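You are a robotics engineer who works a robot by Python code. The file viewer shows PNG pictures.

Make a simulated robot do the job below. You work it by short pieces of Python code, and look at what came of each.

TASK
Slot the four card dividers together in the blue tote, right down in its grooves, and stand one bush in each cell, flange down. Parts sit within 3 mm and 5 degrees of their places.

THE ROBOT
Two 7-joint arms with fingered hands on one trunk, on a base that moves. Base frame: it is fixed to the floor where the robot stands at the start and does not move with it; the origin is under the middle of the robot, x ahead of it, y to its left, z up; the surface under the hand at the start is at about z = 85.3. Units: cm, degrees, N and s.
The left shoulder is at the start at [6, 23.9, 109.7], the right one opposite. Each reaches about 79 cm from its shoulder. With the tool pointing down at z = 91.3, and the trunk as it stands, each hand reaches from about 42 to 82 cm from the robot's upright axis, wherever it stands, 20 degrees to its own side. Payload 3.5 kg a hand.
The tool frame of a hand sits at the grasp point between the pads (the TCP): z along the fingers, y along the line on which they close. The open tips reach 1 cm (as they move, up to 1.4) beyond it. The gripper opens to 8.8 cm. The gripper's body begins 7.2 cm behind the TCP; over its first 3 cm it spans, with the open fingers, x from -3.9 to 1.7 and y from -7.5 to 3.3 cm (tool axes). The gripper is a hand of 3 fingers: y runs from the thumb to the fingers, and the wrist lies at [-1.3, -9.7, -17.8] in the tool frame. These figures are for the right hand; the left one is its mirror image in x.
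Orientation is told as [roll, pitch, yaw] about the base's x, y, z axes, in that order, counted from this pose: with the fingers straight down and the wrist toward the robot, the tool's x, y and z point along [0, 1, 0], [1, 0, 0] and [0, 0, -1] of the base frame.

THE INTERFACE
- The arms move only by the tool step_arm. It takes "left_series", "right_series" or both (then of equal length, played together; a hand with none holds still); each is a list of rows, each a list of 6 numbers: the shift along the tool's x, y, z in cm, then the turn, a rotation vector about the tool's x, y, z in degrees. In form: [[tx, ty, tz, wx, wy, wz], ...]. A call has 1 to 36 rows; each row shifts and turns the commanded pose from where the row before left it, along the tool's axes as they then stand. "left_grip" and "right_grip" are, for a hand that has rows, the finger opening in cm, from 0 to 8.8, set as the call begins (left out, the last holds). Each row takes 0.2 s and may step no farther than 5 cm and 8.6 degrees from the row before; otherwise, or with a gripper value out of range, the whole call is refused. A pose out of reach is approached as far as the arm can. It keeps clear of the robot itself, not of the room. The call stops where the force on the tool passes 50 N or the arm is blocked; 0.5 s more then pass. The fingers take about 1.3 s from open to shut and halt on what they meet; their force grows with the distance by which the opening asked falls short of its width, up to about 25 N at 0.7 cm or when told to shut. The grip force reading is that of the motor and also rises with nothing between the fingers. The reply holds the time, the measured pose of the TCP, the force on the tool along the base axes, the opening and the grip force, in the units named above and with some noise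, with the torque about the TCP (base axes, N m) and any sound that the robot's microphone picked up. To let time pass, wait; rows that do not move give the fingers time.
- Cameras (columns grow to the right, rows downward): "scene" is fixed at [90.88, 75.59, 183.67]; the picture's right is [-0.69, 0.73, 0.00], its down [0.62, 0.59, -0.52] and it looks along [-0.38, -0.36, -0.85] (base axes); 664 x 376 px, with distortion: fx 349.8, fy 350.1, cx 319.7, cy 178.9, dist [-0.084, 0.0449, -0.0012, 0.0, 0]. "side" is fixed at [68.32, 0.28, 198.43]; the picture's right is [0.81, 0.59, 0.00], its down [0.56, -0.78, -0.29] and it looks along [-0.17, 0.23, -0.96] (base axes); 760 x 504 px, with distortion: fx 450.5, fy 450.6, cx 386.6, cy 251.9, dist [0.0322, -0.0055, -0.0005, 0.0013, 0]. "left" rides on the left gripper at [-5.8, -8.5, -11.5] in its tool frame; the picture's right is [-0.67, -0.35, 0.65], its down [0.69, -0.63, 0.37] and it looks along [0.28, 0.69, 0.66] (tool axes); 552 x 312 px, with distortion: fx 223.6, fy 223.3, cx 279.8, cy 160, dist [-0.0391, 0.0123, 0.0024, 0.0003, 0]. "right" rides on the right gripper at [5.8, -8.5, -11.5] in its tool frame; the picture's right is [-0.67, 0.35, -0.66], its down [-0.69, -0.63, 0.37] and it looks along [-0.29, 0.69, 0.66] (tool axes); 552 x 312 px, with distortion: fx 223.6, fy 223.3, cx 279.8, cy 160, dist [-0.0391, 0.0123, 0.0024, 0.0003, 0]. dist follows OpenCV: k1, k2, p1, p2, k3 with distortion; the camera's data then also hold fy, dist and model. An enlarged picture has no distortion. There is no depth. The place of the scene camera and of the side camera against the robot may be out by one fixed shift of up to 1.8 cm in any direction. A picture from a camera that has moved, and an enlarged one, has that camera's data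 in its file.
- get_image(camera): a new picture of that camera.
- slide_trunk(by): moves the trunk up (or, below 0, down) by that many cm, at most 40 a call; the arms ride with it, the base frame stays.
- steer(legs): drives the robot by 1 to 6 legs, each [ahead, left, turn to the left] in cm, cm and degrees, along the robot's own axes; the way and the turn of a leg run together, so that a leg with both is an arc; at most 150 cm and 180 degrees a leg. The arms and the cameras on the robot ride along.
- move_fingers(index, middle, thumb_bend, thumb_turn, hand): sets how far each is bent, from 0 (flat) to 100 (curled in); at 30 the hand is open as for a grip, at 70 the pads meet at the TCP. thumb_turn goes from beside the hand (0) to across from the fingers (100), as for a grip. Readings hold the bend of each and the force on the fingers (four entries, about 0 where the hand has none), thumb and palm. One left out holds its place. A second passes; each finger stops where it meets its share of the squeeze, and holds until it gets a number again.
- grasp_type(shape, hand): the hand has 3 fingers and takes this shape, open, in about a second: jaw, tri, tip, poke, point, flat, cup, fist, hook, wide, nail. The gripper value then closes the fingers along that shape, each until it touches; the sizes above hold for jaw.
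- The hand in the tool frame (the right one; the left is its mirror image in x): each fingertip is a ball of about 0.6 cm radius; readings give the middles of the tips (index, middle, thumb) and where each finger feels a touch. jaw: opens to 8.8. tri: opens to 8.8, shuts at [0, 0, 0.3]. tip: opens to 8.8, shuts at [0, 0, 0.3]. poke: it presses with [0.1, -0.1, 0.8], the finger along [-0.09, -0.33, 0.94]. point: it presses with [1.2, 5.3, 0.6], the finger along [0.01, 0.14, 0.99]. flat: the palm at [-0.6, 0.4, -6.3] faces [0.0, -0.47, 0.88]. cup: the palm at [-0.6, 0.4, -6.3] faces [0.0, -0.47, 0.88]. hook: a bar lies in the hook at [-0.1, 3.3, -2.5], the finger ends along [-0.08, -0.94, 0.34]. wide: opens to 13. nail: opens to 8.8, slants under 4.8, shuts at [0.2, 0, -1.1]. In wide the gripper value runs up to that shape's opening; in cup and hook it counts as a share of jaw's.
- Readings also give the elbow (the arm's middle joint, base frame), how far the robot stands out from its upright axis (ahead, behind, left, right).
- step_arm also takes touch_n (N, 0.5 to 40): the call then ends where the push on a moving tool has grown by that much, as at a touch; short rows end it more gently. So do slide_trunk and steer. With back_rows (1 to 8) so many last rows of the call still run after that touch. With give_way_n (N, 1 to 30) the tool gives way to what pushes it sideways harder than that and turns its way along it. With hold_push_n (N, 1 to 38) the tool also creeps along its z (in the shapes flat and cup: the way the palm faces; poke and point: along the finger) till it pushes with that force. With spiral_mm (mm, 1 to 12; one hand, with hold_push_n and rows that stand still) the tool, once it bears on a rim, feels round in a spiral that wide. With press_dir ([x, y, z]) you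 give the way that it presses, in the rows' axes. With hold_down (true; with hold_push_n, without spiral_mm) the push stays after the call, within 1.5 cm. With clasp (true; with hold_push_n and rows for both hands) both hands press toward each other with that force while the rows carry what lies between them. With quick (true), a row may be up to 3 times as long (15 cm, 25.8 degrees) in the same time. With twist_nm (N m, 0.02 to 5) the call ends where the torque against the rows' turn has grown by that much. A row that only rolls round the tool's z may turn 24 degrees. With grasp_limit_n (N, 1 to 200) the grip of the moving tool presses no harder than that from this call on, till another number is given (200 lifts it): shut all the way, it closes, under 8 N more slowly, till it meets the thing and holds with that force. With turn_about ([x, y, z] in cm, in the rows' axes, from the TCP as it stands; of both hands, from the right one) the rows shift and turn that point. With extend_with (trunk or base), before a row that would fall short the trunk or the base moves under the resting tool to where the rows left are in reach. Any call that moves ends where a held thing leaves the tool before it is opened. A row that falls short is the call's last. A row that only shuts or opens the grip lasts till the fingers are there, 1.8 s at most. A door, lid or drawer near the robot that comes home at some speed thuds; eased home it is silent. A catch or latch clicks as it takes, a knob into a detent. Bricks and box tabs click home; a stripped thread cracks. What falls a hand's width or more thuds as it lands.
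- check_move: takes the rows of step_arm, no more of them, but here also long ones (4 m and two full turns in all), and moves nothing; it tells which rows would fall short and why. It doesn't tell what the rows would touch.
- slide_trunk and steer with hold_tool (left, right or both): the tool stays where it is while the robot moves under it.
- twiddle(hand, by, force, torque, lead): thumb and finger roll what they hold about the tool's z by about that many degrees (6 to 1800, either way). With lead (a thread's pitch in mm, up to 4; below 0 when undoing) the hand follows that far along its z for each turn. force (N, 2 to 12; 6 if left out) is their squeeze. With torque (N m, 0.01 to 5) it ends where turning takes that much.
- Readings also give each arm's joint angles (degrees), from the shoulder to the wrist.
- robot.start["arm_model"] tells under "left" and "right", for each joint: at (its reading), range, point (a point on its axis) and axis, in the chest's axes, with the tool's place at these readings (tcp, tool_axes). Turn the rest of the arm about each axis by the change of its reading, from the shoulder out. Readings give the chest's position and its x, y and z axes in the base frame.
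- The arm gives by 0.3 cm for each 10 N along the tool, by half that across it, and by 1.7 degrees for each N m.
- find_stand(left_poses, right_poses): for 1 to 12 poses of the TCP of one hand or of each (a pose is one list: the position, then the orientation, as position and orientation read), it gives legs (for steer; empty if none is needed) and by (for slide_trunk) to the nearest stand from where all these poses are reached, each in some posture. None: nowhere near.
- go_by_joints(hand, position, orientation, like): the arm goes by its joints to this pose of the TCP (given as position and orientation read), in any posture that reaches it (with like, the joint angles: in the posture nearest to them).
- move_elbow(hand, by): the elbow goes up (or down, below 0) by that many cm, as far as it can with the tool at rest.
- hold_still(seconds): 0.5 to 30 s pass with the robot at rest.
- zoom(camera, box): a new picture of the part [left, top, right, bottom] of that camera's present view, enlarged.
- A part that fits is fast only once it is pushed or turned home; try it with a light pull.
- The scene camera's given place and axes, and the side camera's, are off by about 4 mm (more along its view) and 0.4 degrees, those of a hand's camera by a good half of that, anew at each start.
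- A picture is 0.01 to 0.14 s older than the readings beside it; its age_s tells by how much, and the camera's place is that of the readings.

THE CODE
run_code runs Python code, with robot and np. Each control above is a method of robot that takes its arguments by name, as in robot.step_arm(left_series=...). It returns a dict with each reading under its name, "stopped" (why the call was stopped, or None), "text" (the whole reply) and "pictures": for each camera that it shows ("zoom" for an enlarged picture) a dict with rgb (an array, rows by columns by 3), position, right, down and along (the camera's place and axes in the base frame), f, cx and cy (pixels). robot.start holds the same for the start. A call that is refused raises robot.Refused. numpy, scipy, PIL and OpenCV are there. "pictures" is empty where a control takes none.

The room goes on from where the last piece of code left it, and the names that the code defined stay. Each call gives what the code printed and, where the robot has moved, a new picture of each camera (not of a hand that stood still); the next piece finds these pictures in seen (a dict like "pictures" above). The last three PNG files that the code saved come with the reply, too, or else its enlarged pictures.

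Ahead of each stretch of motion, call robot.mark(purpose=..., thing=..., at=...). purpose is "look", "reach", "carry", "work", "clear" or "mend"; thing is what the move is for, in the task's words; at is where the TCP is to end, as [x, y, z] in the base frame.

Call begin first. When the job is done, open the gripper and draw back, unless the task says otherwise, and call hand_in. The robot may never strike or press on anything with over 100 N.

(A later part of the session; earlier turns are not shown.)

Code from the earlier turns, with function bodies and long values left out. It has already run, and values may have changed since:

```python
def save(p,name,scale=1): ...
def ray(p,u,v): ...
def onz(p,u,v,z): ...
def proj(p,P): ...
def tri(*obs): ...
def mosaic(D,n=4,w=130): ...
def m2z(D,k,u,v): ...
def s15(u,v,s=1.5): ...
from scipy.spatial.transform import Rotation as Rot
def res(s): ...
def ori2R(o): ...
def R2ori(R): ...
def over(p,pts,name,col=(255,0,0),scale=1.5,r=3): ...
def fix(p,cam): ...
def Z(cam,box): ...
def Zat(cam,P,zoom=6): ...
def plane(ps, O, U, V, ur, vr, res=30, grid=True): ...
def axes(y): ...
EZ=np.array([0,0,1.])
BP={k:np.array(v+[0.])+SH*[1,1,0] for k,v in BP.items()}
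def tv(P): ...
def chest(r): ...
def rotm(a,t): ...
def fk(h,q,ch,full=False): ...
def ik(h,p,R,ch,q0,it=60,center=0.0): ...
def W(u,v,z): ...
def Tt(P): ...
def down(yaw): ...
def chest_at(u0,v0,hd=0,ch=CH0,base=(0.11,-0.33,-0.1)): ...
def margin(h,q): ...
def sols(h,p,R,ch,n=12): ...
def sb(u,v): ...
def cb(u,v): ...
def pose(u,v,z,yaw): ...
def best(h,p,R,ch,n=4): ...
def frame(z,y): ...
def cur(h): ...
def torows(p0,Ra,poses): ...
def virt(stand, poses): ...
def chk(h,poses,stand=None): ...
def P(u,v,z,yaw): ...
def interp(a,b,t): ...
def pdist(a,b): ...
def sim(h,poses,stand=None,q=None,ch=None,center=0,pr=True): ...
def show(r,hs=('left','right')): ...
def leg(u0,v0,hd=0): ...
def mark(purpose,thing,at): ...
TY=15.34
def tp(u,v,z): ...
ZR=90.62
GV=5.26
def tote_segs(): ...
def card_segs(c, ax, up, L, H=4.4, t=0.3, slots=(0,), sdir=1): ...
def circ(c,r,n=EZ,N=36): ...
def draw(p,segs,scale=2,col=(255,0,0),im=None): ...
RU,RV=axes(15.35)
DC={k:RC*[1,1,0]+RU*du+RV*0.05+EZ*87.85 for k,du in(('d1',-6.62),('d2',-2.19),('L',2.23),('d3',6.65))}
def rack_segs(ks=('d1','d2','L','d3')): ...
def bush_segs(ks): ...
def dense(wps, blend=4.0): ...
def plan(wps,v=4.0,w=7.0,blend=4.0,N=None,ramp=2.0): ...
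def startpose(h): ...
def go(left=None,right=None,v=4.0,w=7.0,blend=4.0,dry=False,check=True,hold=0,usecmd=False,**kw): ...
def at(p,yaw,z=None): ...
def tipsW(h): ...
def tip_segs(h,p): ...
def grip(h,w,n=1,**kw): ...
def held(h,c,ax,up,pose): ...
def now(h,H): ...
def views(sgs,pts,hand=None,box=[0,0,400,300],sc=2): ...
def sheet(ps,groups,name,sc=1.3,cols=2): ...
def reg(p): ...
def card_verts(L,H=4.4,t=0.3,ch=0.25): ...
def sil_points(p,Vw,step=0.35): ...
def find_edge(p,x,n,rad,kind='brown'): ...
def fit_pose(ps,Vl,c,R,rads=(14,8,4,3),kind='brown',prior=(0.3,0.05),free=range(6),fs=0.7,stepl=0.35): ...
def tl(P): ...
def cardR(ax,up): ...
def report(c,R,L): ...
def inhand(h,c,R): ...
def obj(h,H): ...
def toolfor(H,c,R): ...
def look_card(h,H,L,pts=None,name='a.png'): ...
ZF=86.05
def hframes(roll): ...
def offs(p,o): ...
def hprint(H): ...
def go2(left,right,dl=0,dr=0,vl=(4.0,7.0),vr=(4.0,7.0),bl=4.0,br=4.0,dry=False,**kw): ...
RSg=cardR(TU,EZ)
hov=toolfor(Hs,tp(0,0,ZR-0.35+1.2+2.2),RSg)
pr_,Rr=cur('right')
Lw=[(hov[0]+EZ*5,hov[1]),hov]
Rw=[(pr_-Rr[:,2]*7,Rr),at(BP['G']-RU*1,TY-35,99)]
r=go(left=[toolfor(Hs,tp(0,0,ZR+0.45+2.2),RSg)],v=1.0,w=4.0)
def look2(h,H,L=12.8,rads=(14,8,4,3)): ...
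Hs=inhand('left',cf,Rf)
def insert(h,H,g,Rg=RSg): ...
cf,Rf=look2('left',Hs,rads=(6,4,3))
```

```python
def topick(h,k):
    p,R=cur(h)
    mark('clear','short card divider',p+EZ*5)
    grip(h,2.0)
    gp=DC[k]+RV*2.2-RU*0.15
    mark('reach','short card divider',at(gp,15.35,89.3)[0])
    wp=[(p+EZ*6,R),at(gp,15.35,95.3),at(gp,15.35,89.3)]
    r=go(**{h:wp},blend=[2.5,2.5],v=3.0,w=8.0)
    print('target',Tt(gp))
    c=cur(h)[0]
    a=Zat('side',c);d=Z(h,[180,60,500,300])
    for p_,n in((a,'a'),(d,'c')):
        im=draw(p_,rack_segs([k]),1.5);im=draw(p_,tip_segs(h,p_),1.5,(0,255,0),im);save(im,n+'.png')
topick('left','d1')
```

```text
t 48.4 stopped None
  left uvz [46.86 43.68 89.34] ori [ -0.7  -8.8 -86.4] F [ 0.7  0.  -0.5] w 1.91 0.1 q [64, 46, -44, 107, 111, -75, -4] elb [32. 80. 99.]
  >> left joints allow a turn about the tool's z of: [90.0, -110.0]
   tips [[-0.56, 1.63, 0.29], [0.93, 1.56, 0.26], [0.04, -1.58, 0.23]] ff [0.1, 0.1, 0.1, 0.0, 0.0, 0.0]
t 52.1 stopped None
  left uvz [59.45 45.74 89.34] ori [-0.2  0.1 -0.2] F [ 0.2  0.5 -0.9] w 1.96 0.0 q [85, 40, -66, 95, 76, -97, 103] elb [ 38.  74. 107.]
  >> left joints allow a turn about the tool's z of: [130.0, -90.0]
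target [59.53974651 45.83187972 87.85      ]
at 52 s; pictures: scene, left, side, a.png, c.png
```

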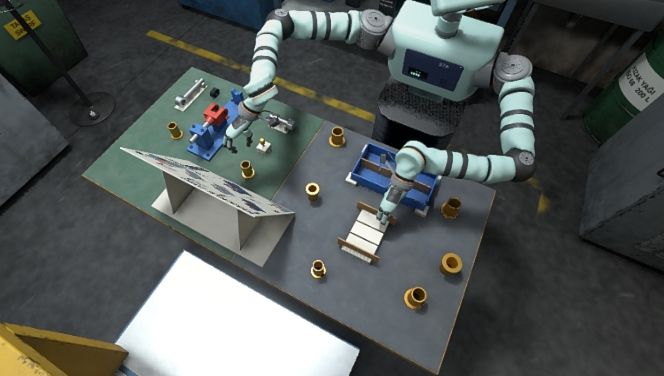

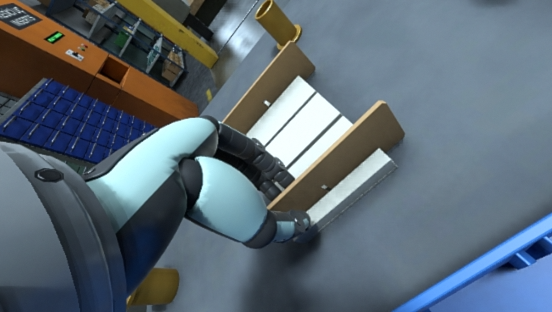

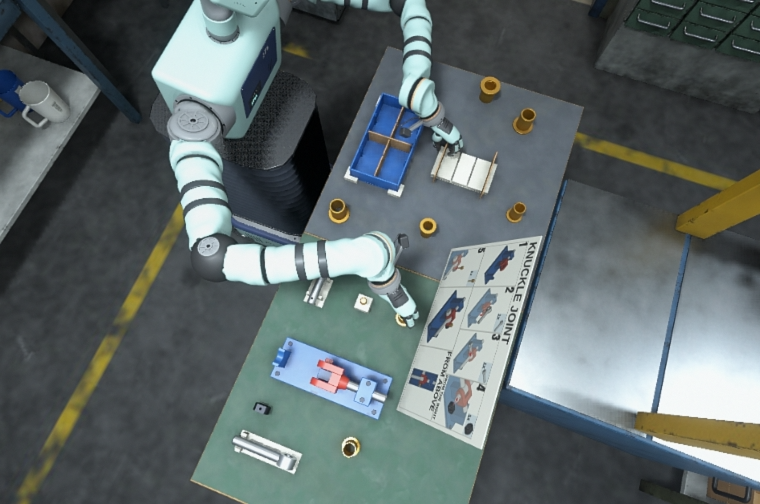

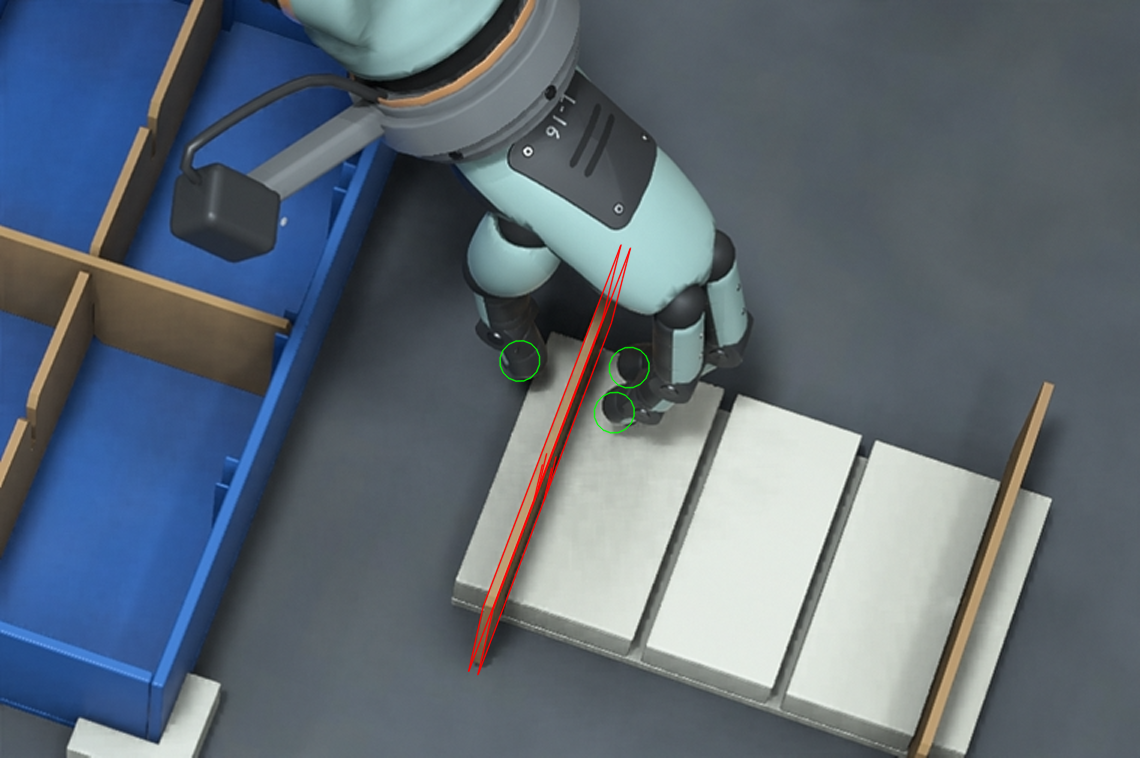

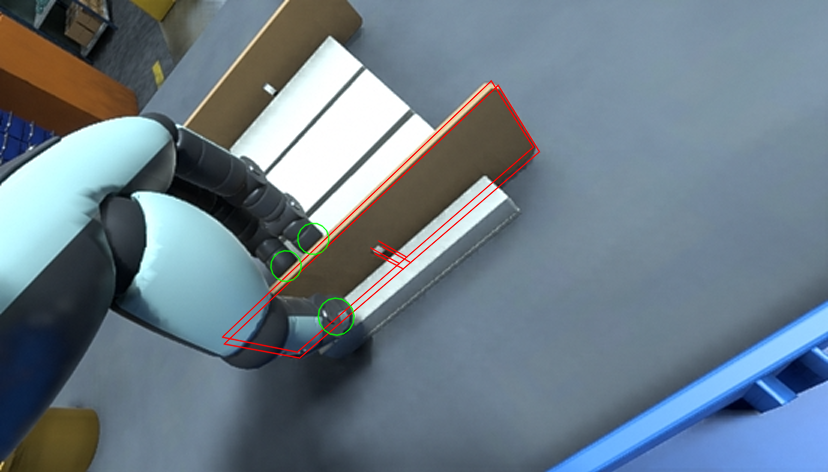

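```python
def carry_short(h,k,g):
    grip(h,0)
    p,R=cur(h);x=inhand(h,DC[k],cardR(RV,EZ))[0][0]
    H=(np.array([x,-0.22,p[2]-87.85-0.45]),Rot.from_rotvec(np.radians([6.5,0,2])).as_matrix()@np.diag([1,-1,-1.]))
    hov=toolfor(H,tp(0,g,ZR+0.9+2.2),RSg)
    mark('carry','short card divider',hov[0]-EZ*5.5)
    r=go(**{h:[(p+EZ*8,R),(hov[0]+EZ*2.3,hov[1]),hov]},blend=[2.5,1.5],v=3.0,w=7.5)
    print(r[h+'_fingertips'],r[h+'_finger forces']);return H
Hs=carry_short('left','d1',-GV)
cf,Rf=look2('left',Hs,rads=(22,14,8,4,3))
```

```text
t 53.4 stopped None
  left uvz [59.48 45.75 89.35] ori [-0.2  0.1 -0.2] F [ 0.1  0.4 -0.5] w 0.0 25.0 q [85, 40, -66, 95, 76, -97, 103] elb [ 38.  74. 107.]
  >> left joints allow a turn about the tool's z of: [130.0, -90.0]
   tips [[-0.57, 0.26, 0.28], [0.91, 0.4, 0.31], [0.0, -0.61, 0.18]] ff [12.3, 5.9, 0.0, 0.0, 17.4, 0.0]
t 57.3 stopped None
  left uvz [46.93 38.32 94.64] ori [ -0.2  -6.3 -87.9] F [ 0.2  0.  -0.4] w 0.0 24.7 q [75, 39, -46, 103, 112, -81, 7] elb [ 36.  75. 102.]
  >> left joints allow a turn about the tool's z of: [70.0, -160.0]
[[-0.51, 0.43, 0.41], [1.02, 0.26, 0.35], [0.0, -0.61, 0.18]] [16.9, 8.2, 0.0, 0.0, 25.0, 0.0]
  fit pts [61, 32] median px 0.1
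   bottom+ [ 6.6  -4.52 91.72]
   bottom- [-6.08 -6.19 91.26]
   top+ [ 6.47 -4.72 96.11]
   top- [-6.21 -6.39 95.65]
in hand [-1.91 -0.1   0.96] [ 8.7  2.4 -5.3]
at 57 s; pictures: scene, left, side, a.png, b.png
```

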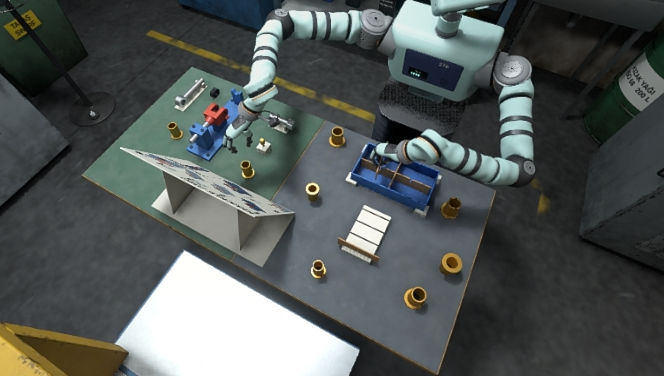

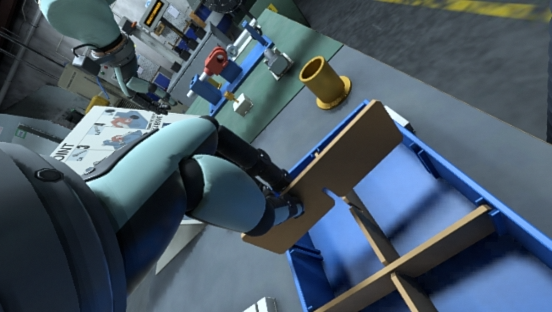

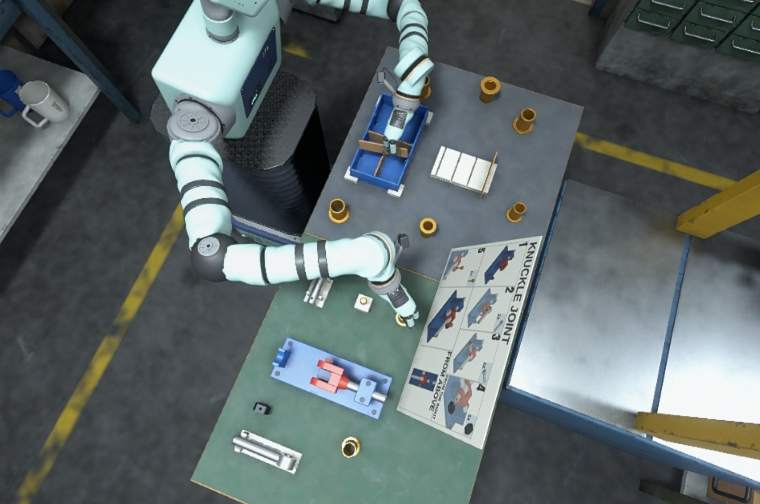

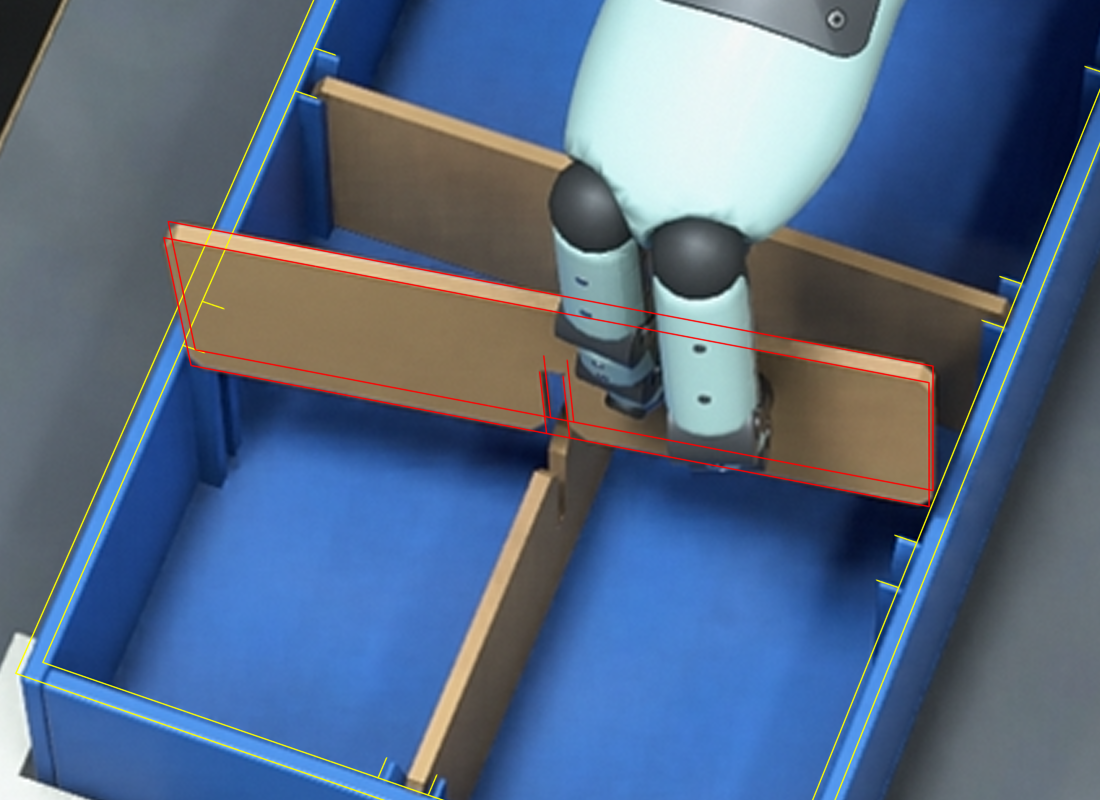

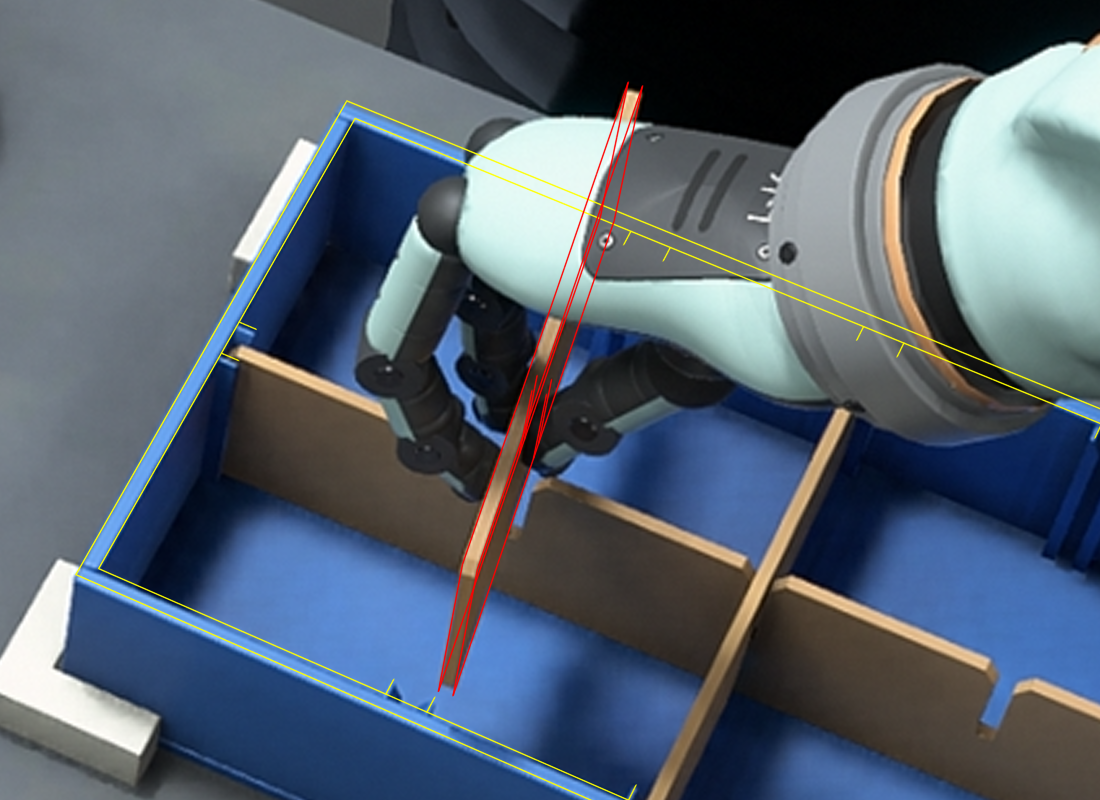

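```python
def align_insert(h,cf,Rf,g):
    H=inhand(h,cf,Rf)
    r=go(**{h:[toolfor(H,tp(0,g,ZR+0.4+2.2),RSg)]},v=1.0,w=4.0)
    print(r[h+'_fingertips'])
    cf,Rf=look2(h,H)
    e=[tl(cf+Rf@[a*6.4,0,-2.2])-[a*6.4,g,0] for a in(1,-1)]
    H=inhand(h,cf,Rf)
    if max(abs(x[1]) for x in e)<0.45 and abs(e[0][0])<0.4:
        insert(h,H,g);look2(h,H,rads=(6,4,3));save(Z(h,[220,90,551,311]),'c.png',2)
    return H
Hs=align_insert('left',cf,Rf,-GV)
```

```text
t 58.6 stopped None
  left uvz [46.81 38.39 94.15] ori [ -2.   -8.9 -95.2] F [-0.5 -0.6 -0.5] w 0.0 25.4 q [74, 38, -44, 99, 120, -84, -4] elb [ 36.  74. 101.]
  >> left joints allow a turn about the tool's z of: [60.0, -170.0]
[[-0.51, 0.43, 0.41], [1.02, 0.26, 0.35], [0.0, -0.61, 0.18]]
  fit pts [62, 29] median px 0.12
   bottom+ [ 6.37 -5.08 91.05]
   bottom- [-6.43 -5.27 91.05]
   top+ [ 6.37 -5.08 95.45]
   top- [-6.43 -5.27 95.45]
in hand [-1.99 -0.1   0.96] [ 8.7  2.5 -6.1]
t 62.0 stopped stopped in row 14 (left hand): the force on the tool changed by as much as was asked; the commanded pose now lies on the row's line, as far along as the tool got
  left uvz [46.96 38.3  89.35] ori [ -2.1  -8.9 -96.1] F [0.6 0.  2.7] w 0.0 24.9 q [69, 35, -45, 96, 116, -82, -10] elb [35. 74. 98.]
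  >> left joints allow a turn about the tool's z of: [80.0, -160.0]
   bottom+ [ 6.51 -5.24 86.24]
   bottom- [-6.29 -5.22 86.26]
   top+ [ 6.52 -5.24 90.64]
   top- [-6.28 -5.22 90.66]
[0.0, 0.01, 0.04] [[-0.51, 0.43, 0.41], [1.02, 0.26, 0.35], [0.0, -0.61, 0.18]] [17.0, 8.2, 0.0, 0.0, 24.9, 0.0]
  fit pts [59, 16] median px 0.08
   bottom+ [ 6.75 -5.33 86.07]
   bottom- [-6.05 -5.33 86.14]
   top+ [ 6.77 -5.31 90.47]
   top- [-6.03 -5.31 90.54]
in hand [-1.73 -0.06  1.11] [ 8.5  2.3 -6.2]
at 62 s; pictures: scene, left, side, a.png, b.png, c.png
```

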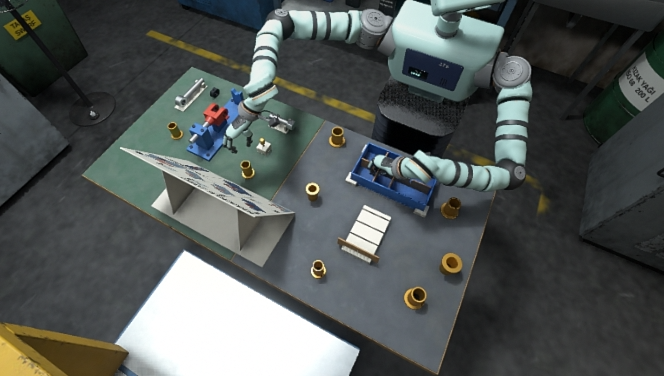

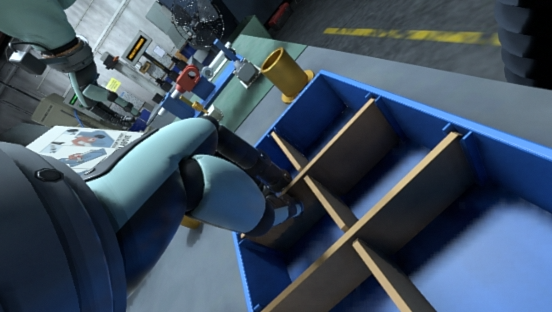

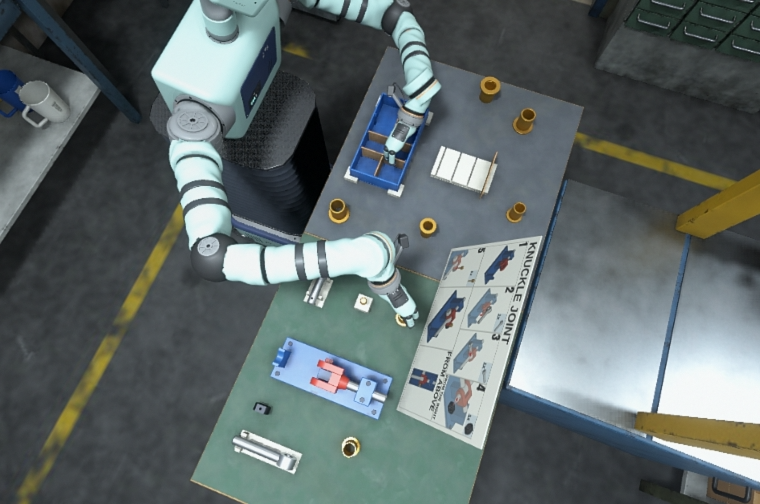

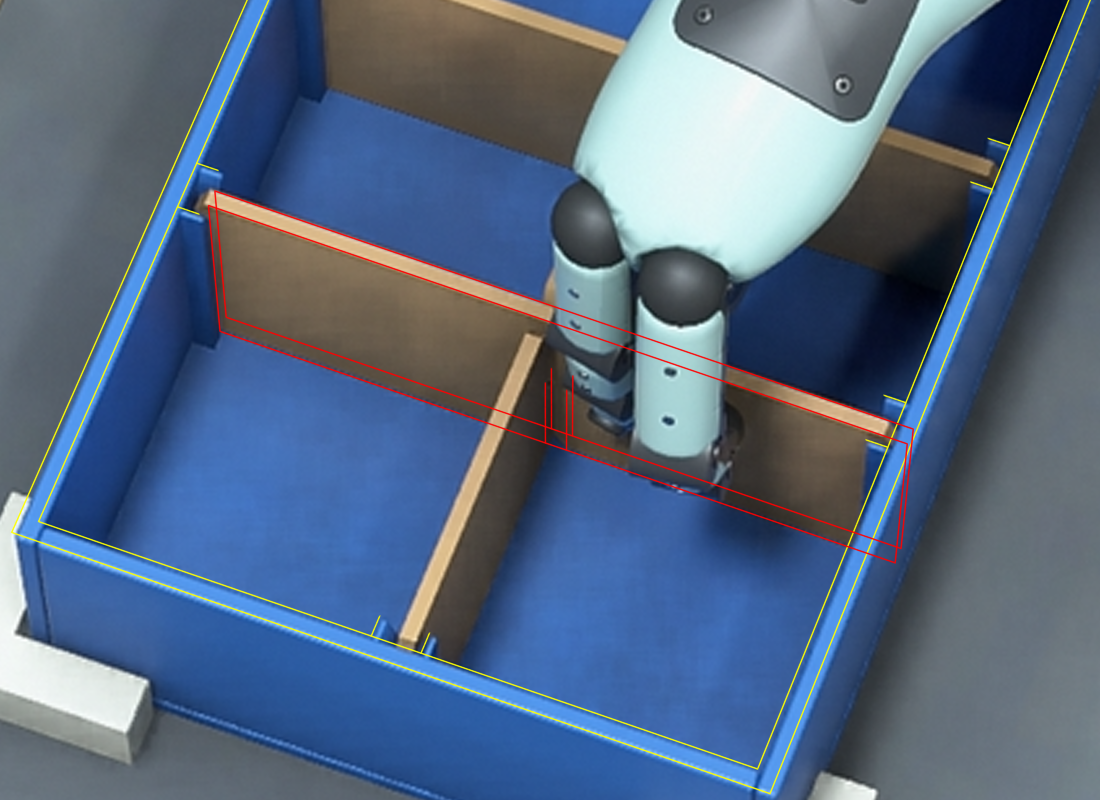

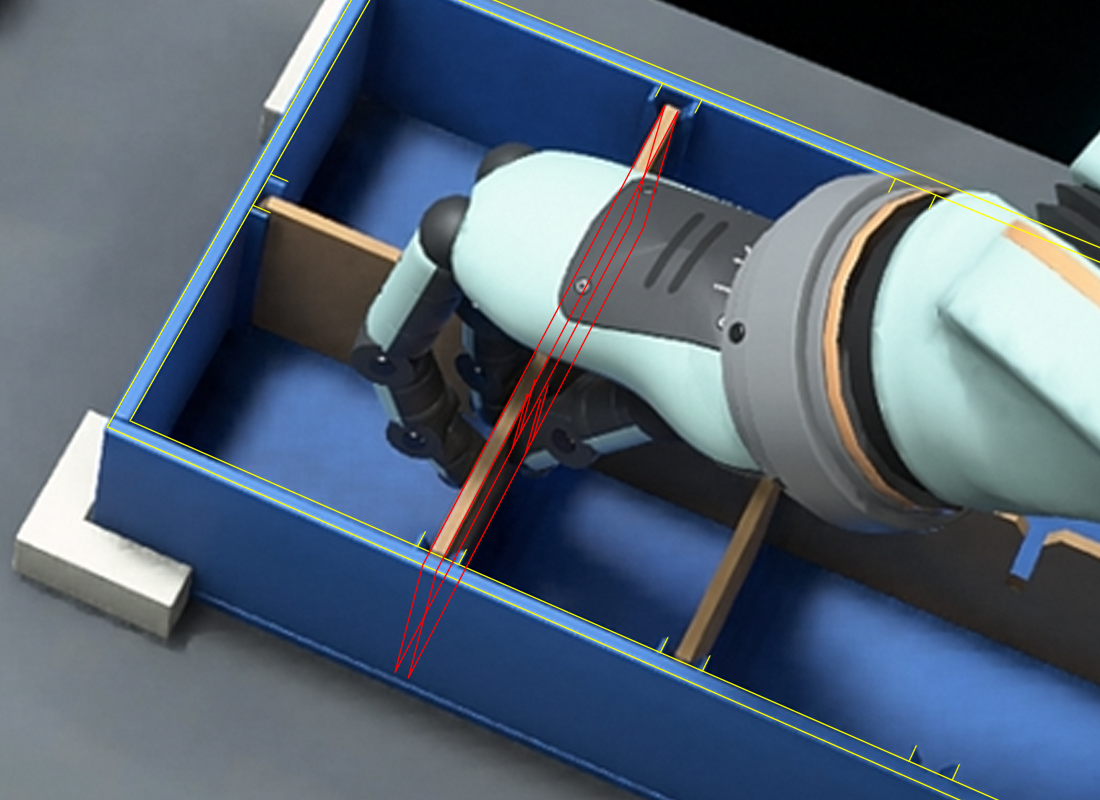

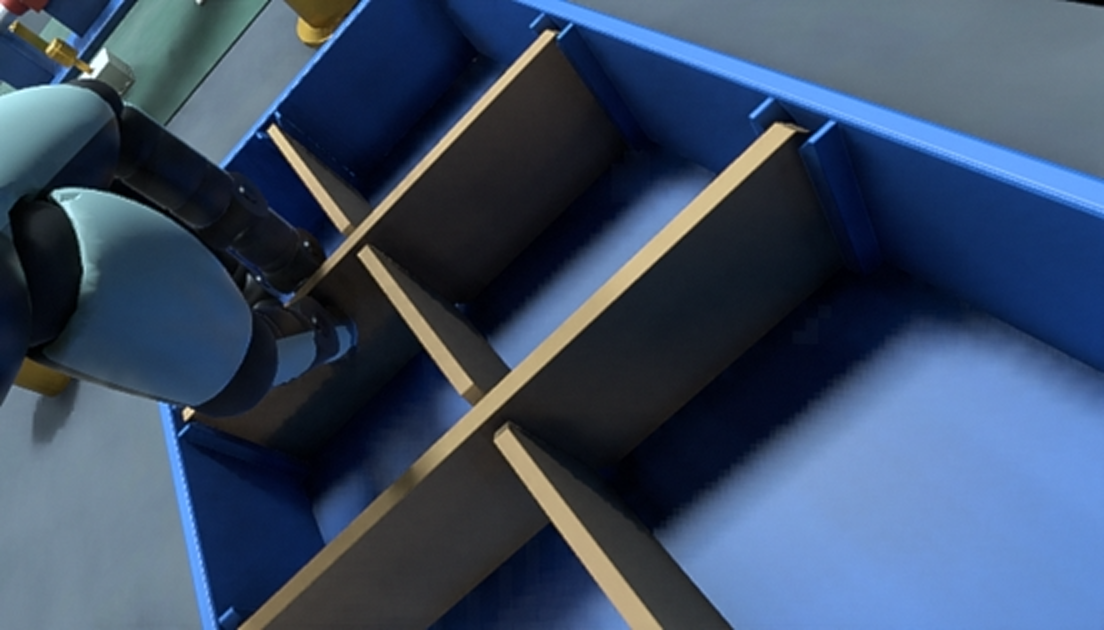

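```python
topick('left','d3')
```

```text
t 63.4 stopped None
  left uvz [46.88 38.35 89.26] ori [ -2.1  -8.9 -96.1] F [ 0.2  0.5 -0.1] w 1.68 0.1 q [68, 35, -46, 97, 116, -82, -10] elb [35. 74. 98.]
  >> left joints allow a turn about the tool's z of: [80.0, -160.0]
   tips [[-0.58, 1.63, 0.44], [1.02, 1.63, 0.34], [-0.05, -1.76, 0.31]] ff [0.1, 0.0, 0.1, 0.1, 0.0, 0.0]
t 68.1 stopped None
  left uvz [72.6  45.74 89.29] ori [ 0.3 -0.2  0.1] F [ 0.7 -0.9 -1.1] w 1.68 0.0 q [92, 23, -61, 48, 71, -77, 68] elb [ 39.  64. 107.]
  >> left joints allow a turn about the tool's z of: [40.0, -30.0]
target [72.80974146 45.82029947 87.85      ]
at 68 s; pictures: scene, left, side, a.png, c.png
```

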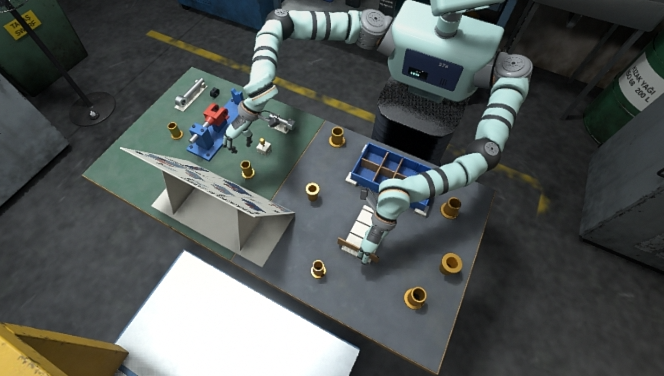

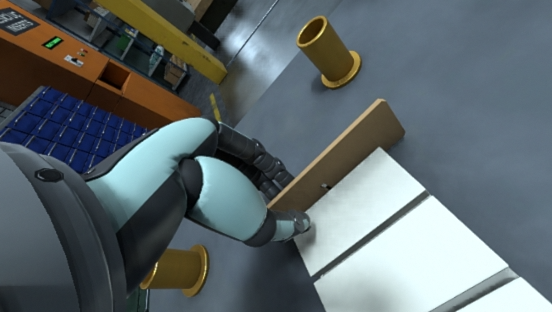

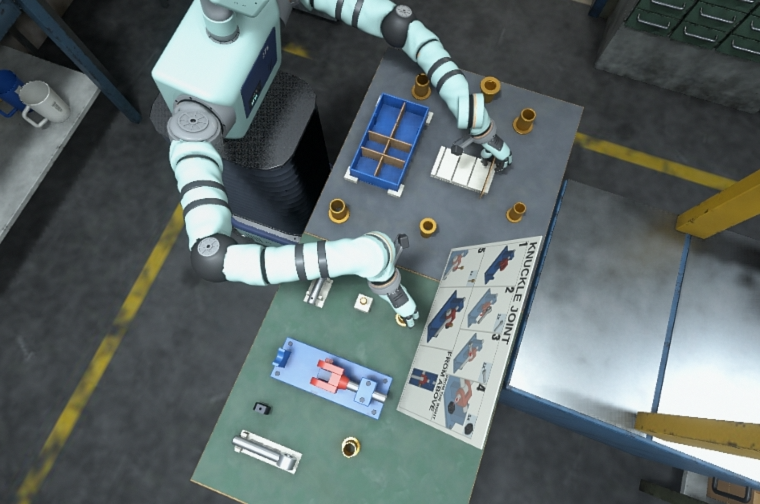

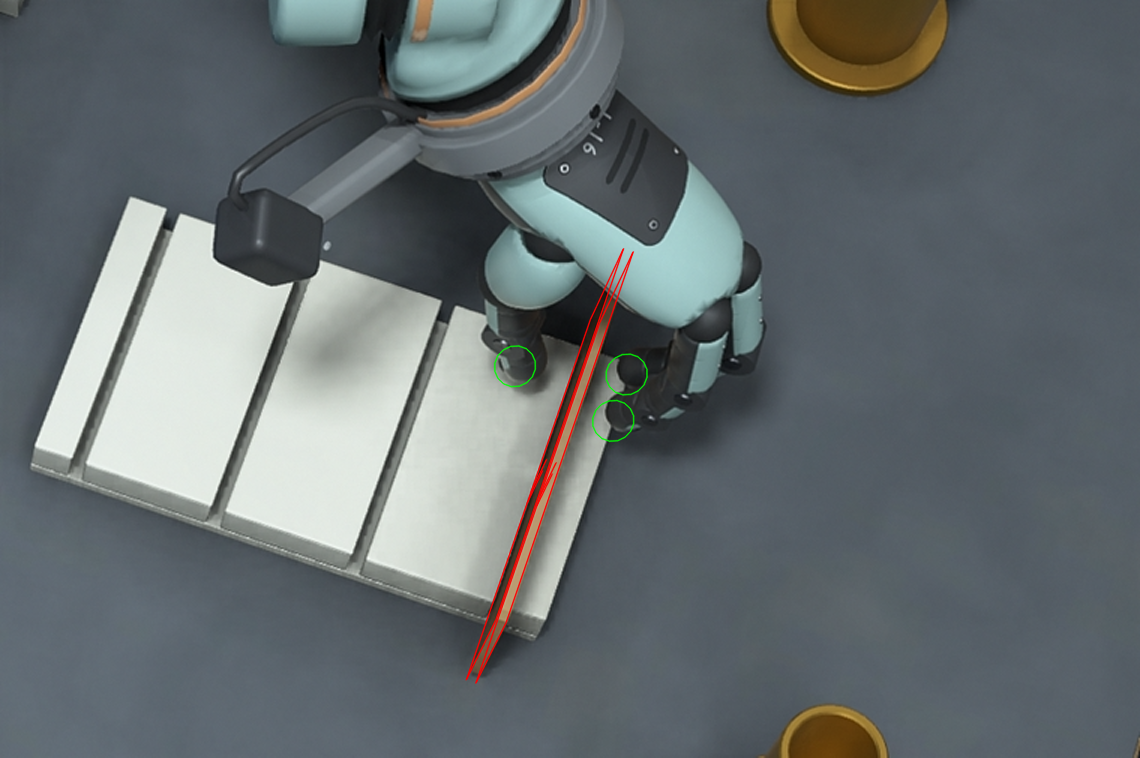

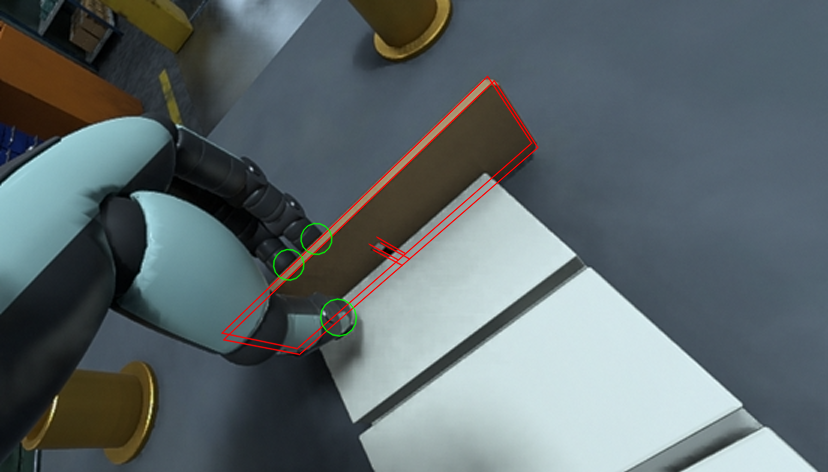

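```python
def carry_short(h,k,g):
    grip(h,0)
    p,R=cur(h);x=inhand(h,DC[k],cardR(RV,EZ))[0][0]
    H=(np.array([x+0.15,-0.18,p[2]-87.85-0.5]),Rot.from_rotvec(np.radians([8.3,1,-1])).as_matrix()@np.diag([1,-1,-1.]))
    hov=toolfor(H,tp(0,g,ZR+0.9+2.2),RSg)
    mark('carry','short card divider',hov[0]-EZ*5.5)
    r=go(**{h:[(p+EZ*8,R),(hov[0]+EZ*2.3,hov[1]),hov]},blend=[2.5,1.5],v=3.0,w=7.5)
    print(r[h+'_fingertips'],r[h+'_finger forces']);return H
Hs=carry_short('left','d3',GV)
cf,Rf=look2('left',Hs,rads=(22,14,8,4,3))
```

```text
t 69.6 stopped None
  left uvz [72.63 45.86 89.27] ori [ 0.3 -0.3  0.1] F [ 1.7 -0.3 -0.1] w 0.04 24.8 q [92, 22, -61, 47, 71, -77, 68] elb [ 39.  64. 107.]
  >> left joints allow a turn about the tool's z of: [40.0, -30.0]
   tips [[-0.64, 0.41, 0.32], [0.8, 0.58, 0.3], [0.02, -0.49, 0.2]] ff [17.0, 6.7, 0.0, 0.1, 22.0, 0.0]
t 74.2 stopped None
  left uvz [47.18 48.98 94.69] ori [ -1.   -8.3 -91. ] F [-0.6  0.3  0.1] w 0.04 25.3 q [66, 53, -38, 106, 127, -85, -8] elb [ 32.  82. 102.]
  >> left joints allow a turn about the tool's z of: [50.0, -130.0]
[[-0.48, 0.21, 0.37], [0.83, 0.49, 0.33], [0.09, -0.54, 0.21]] [15.6, 7.8, 0.1, 0.1, 23.5, 0.0]
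  fit pts [81, 26] median px 0.09
   bottom+ [ 6.7   4.77 91.54]
   bottom- [-6.02  6.2  91.54]
   top+ [ 6.7   4.74 95.93]
   top- [-6.02  6.17 95.94]
in hand [-1.99 -0.3   0.95] [8.7 0.6 5.4]
at 74 s; pictures: scene, left, side, a.png, b.png
```

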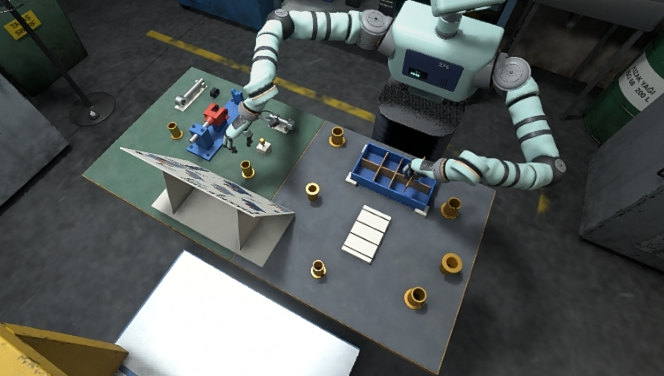

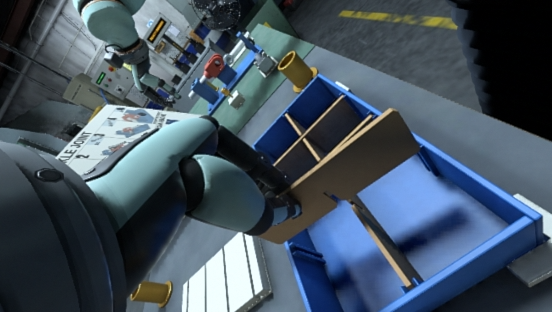

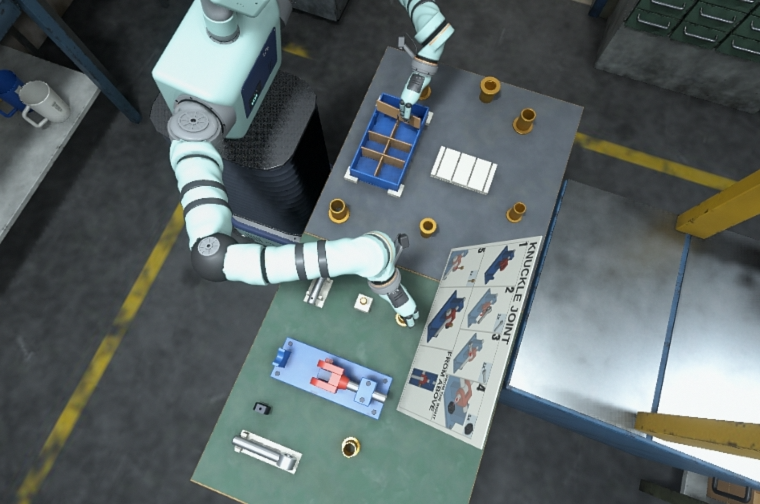

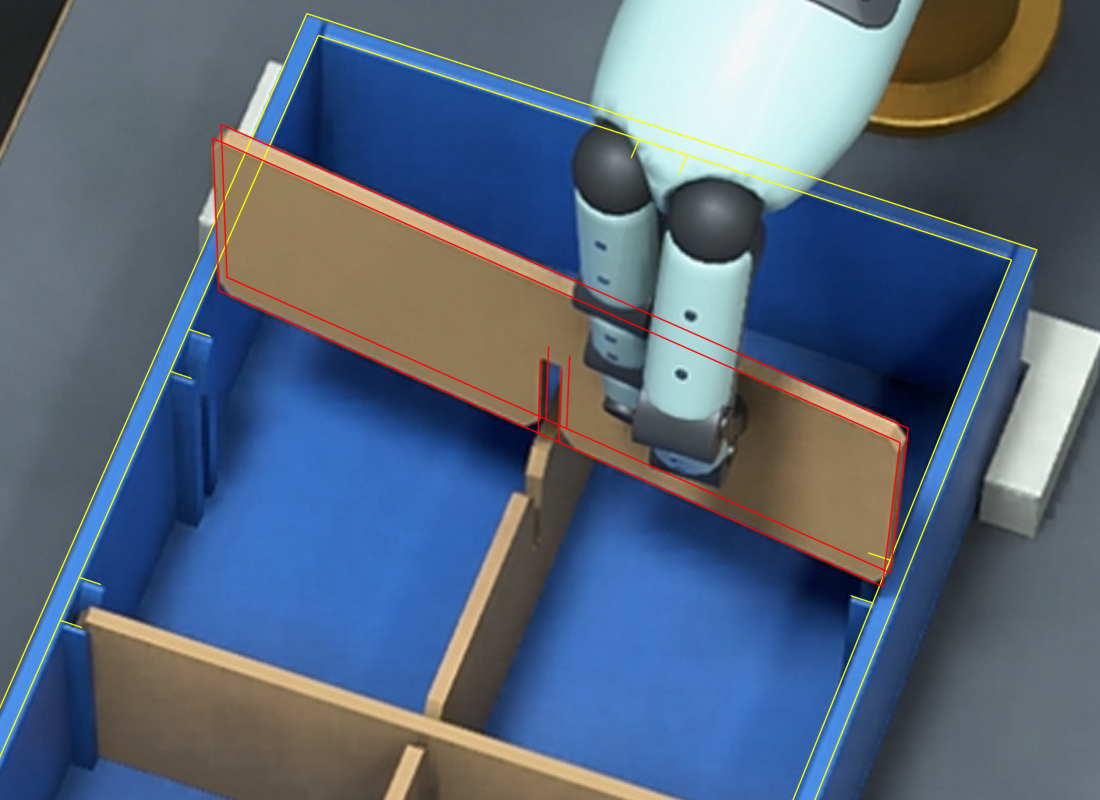

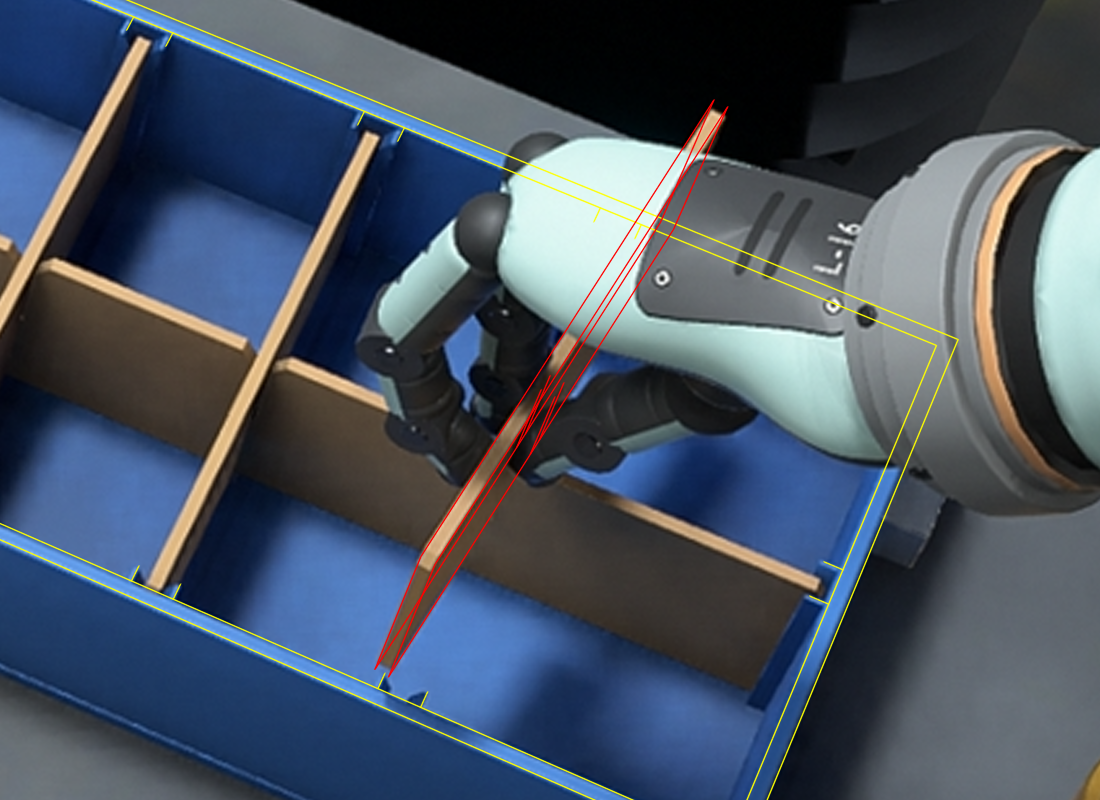

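```python
Hs=align_insert('left',cf,Rf,GV)
```

```text
t 75.4 stopped None
  left uvz [46.86 48.97 94.21] ori [ -0.8  -9.  -84.8] F [-0.1  0.2 -0.7] w 0.04 25.3 q [64, 55, -37, 110, 121, -80, -3] elb [ 31.  83. 102.]
  >> left joints allow a turn about the tool's z of: [60.0, -120.0]
[[-0.48, 0.21, 0.37], [0.83, 0.49, 0.33], [0.02, -0.47, 0.19]]
  fit pts [80, 30] median px 0.09
   bottom+ [ 6.46  5.19 91.11]
   bottom- [-6.34  5.25 91.02]
   top+ [ 6.43  5.21 95.51]
   top- [-6.37  5.28 95.42]
in hand [-1.95 -0.3   0.94] [8.7 0.7 5.5]
t 78.7 stopped stopped in row 14 (left hand): the force on the tool changed by as much as was asked; the commanded pose now lies on the row's line, as far along as the tool got
  left uvz [46.85 48.9  89.29] ori [ -1.5  -8.5 -84.4] F [ 0.1 -0.7  2.2] w 0.04 25.3 q [58, 53, -38, 109, 116, -77, -7] elb [30. 83. 99.]
  >> left joints allow a turn about the tool's z of: [80.0, -120.0]
   bottom+ [ 6.41  5.18 86.13]
   bottom- [-6.39  5.17 86.21]
   top+ [ 6.44  5.17 90.53]
   top- [-6.36  5.16 90.61]
[-0.01, -0.07, -0.01] [[-0.62, 0.29, 0.49], [0.83, 0.49, 0.33], [0.02, -0.47, 0.19]] [16.9, 7.9, 0.0, 0.1, 25.0, 0.0]
  fit pts [63, 24] median px 0.05
   bottom+ [ 6.61  5.29 86.06]
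   bottom- [-6.19  5.22 86.1 ]
   top+ [ 6.62  5.3  90.46]
   top- [-6.18  5.24 90.5 ]
in hand [-1.76 -0.38  1.01] [8.4 0.9 5.3]
at 79 s; pictures: scene, left, side, a.png, b.png, c.png
```

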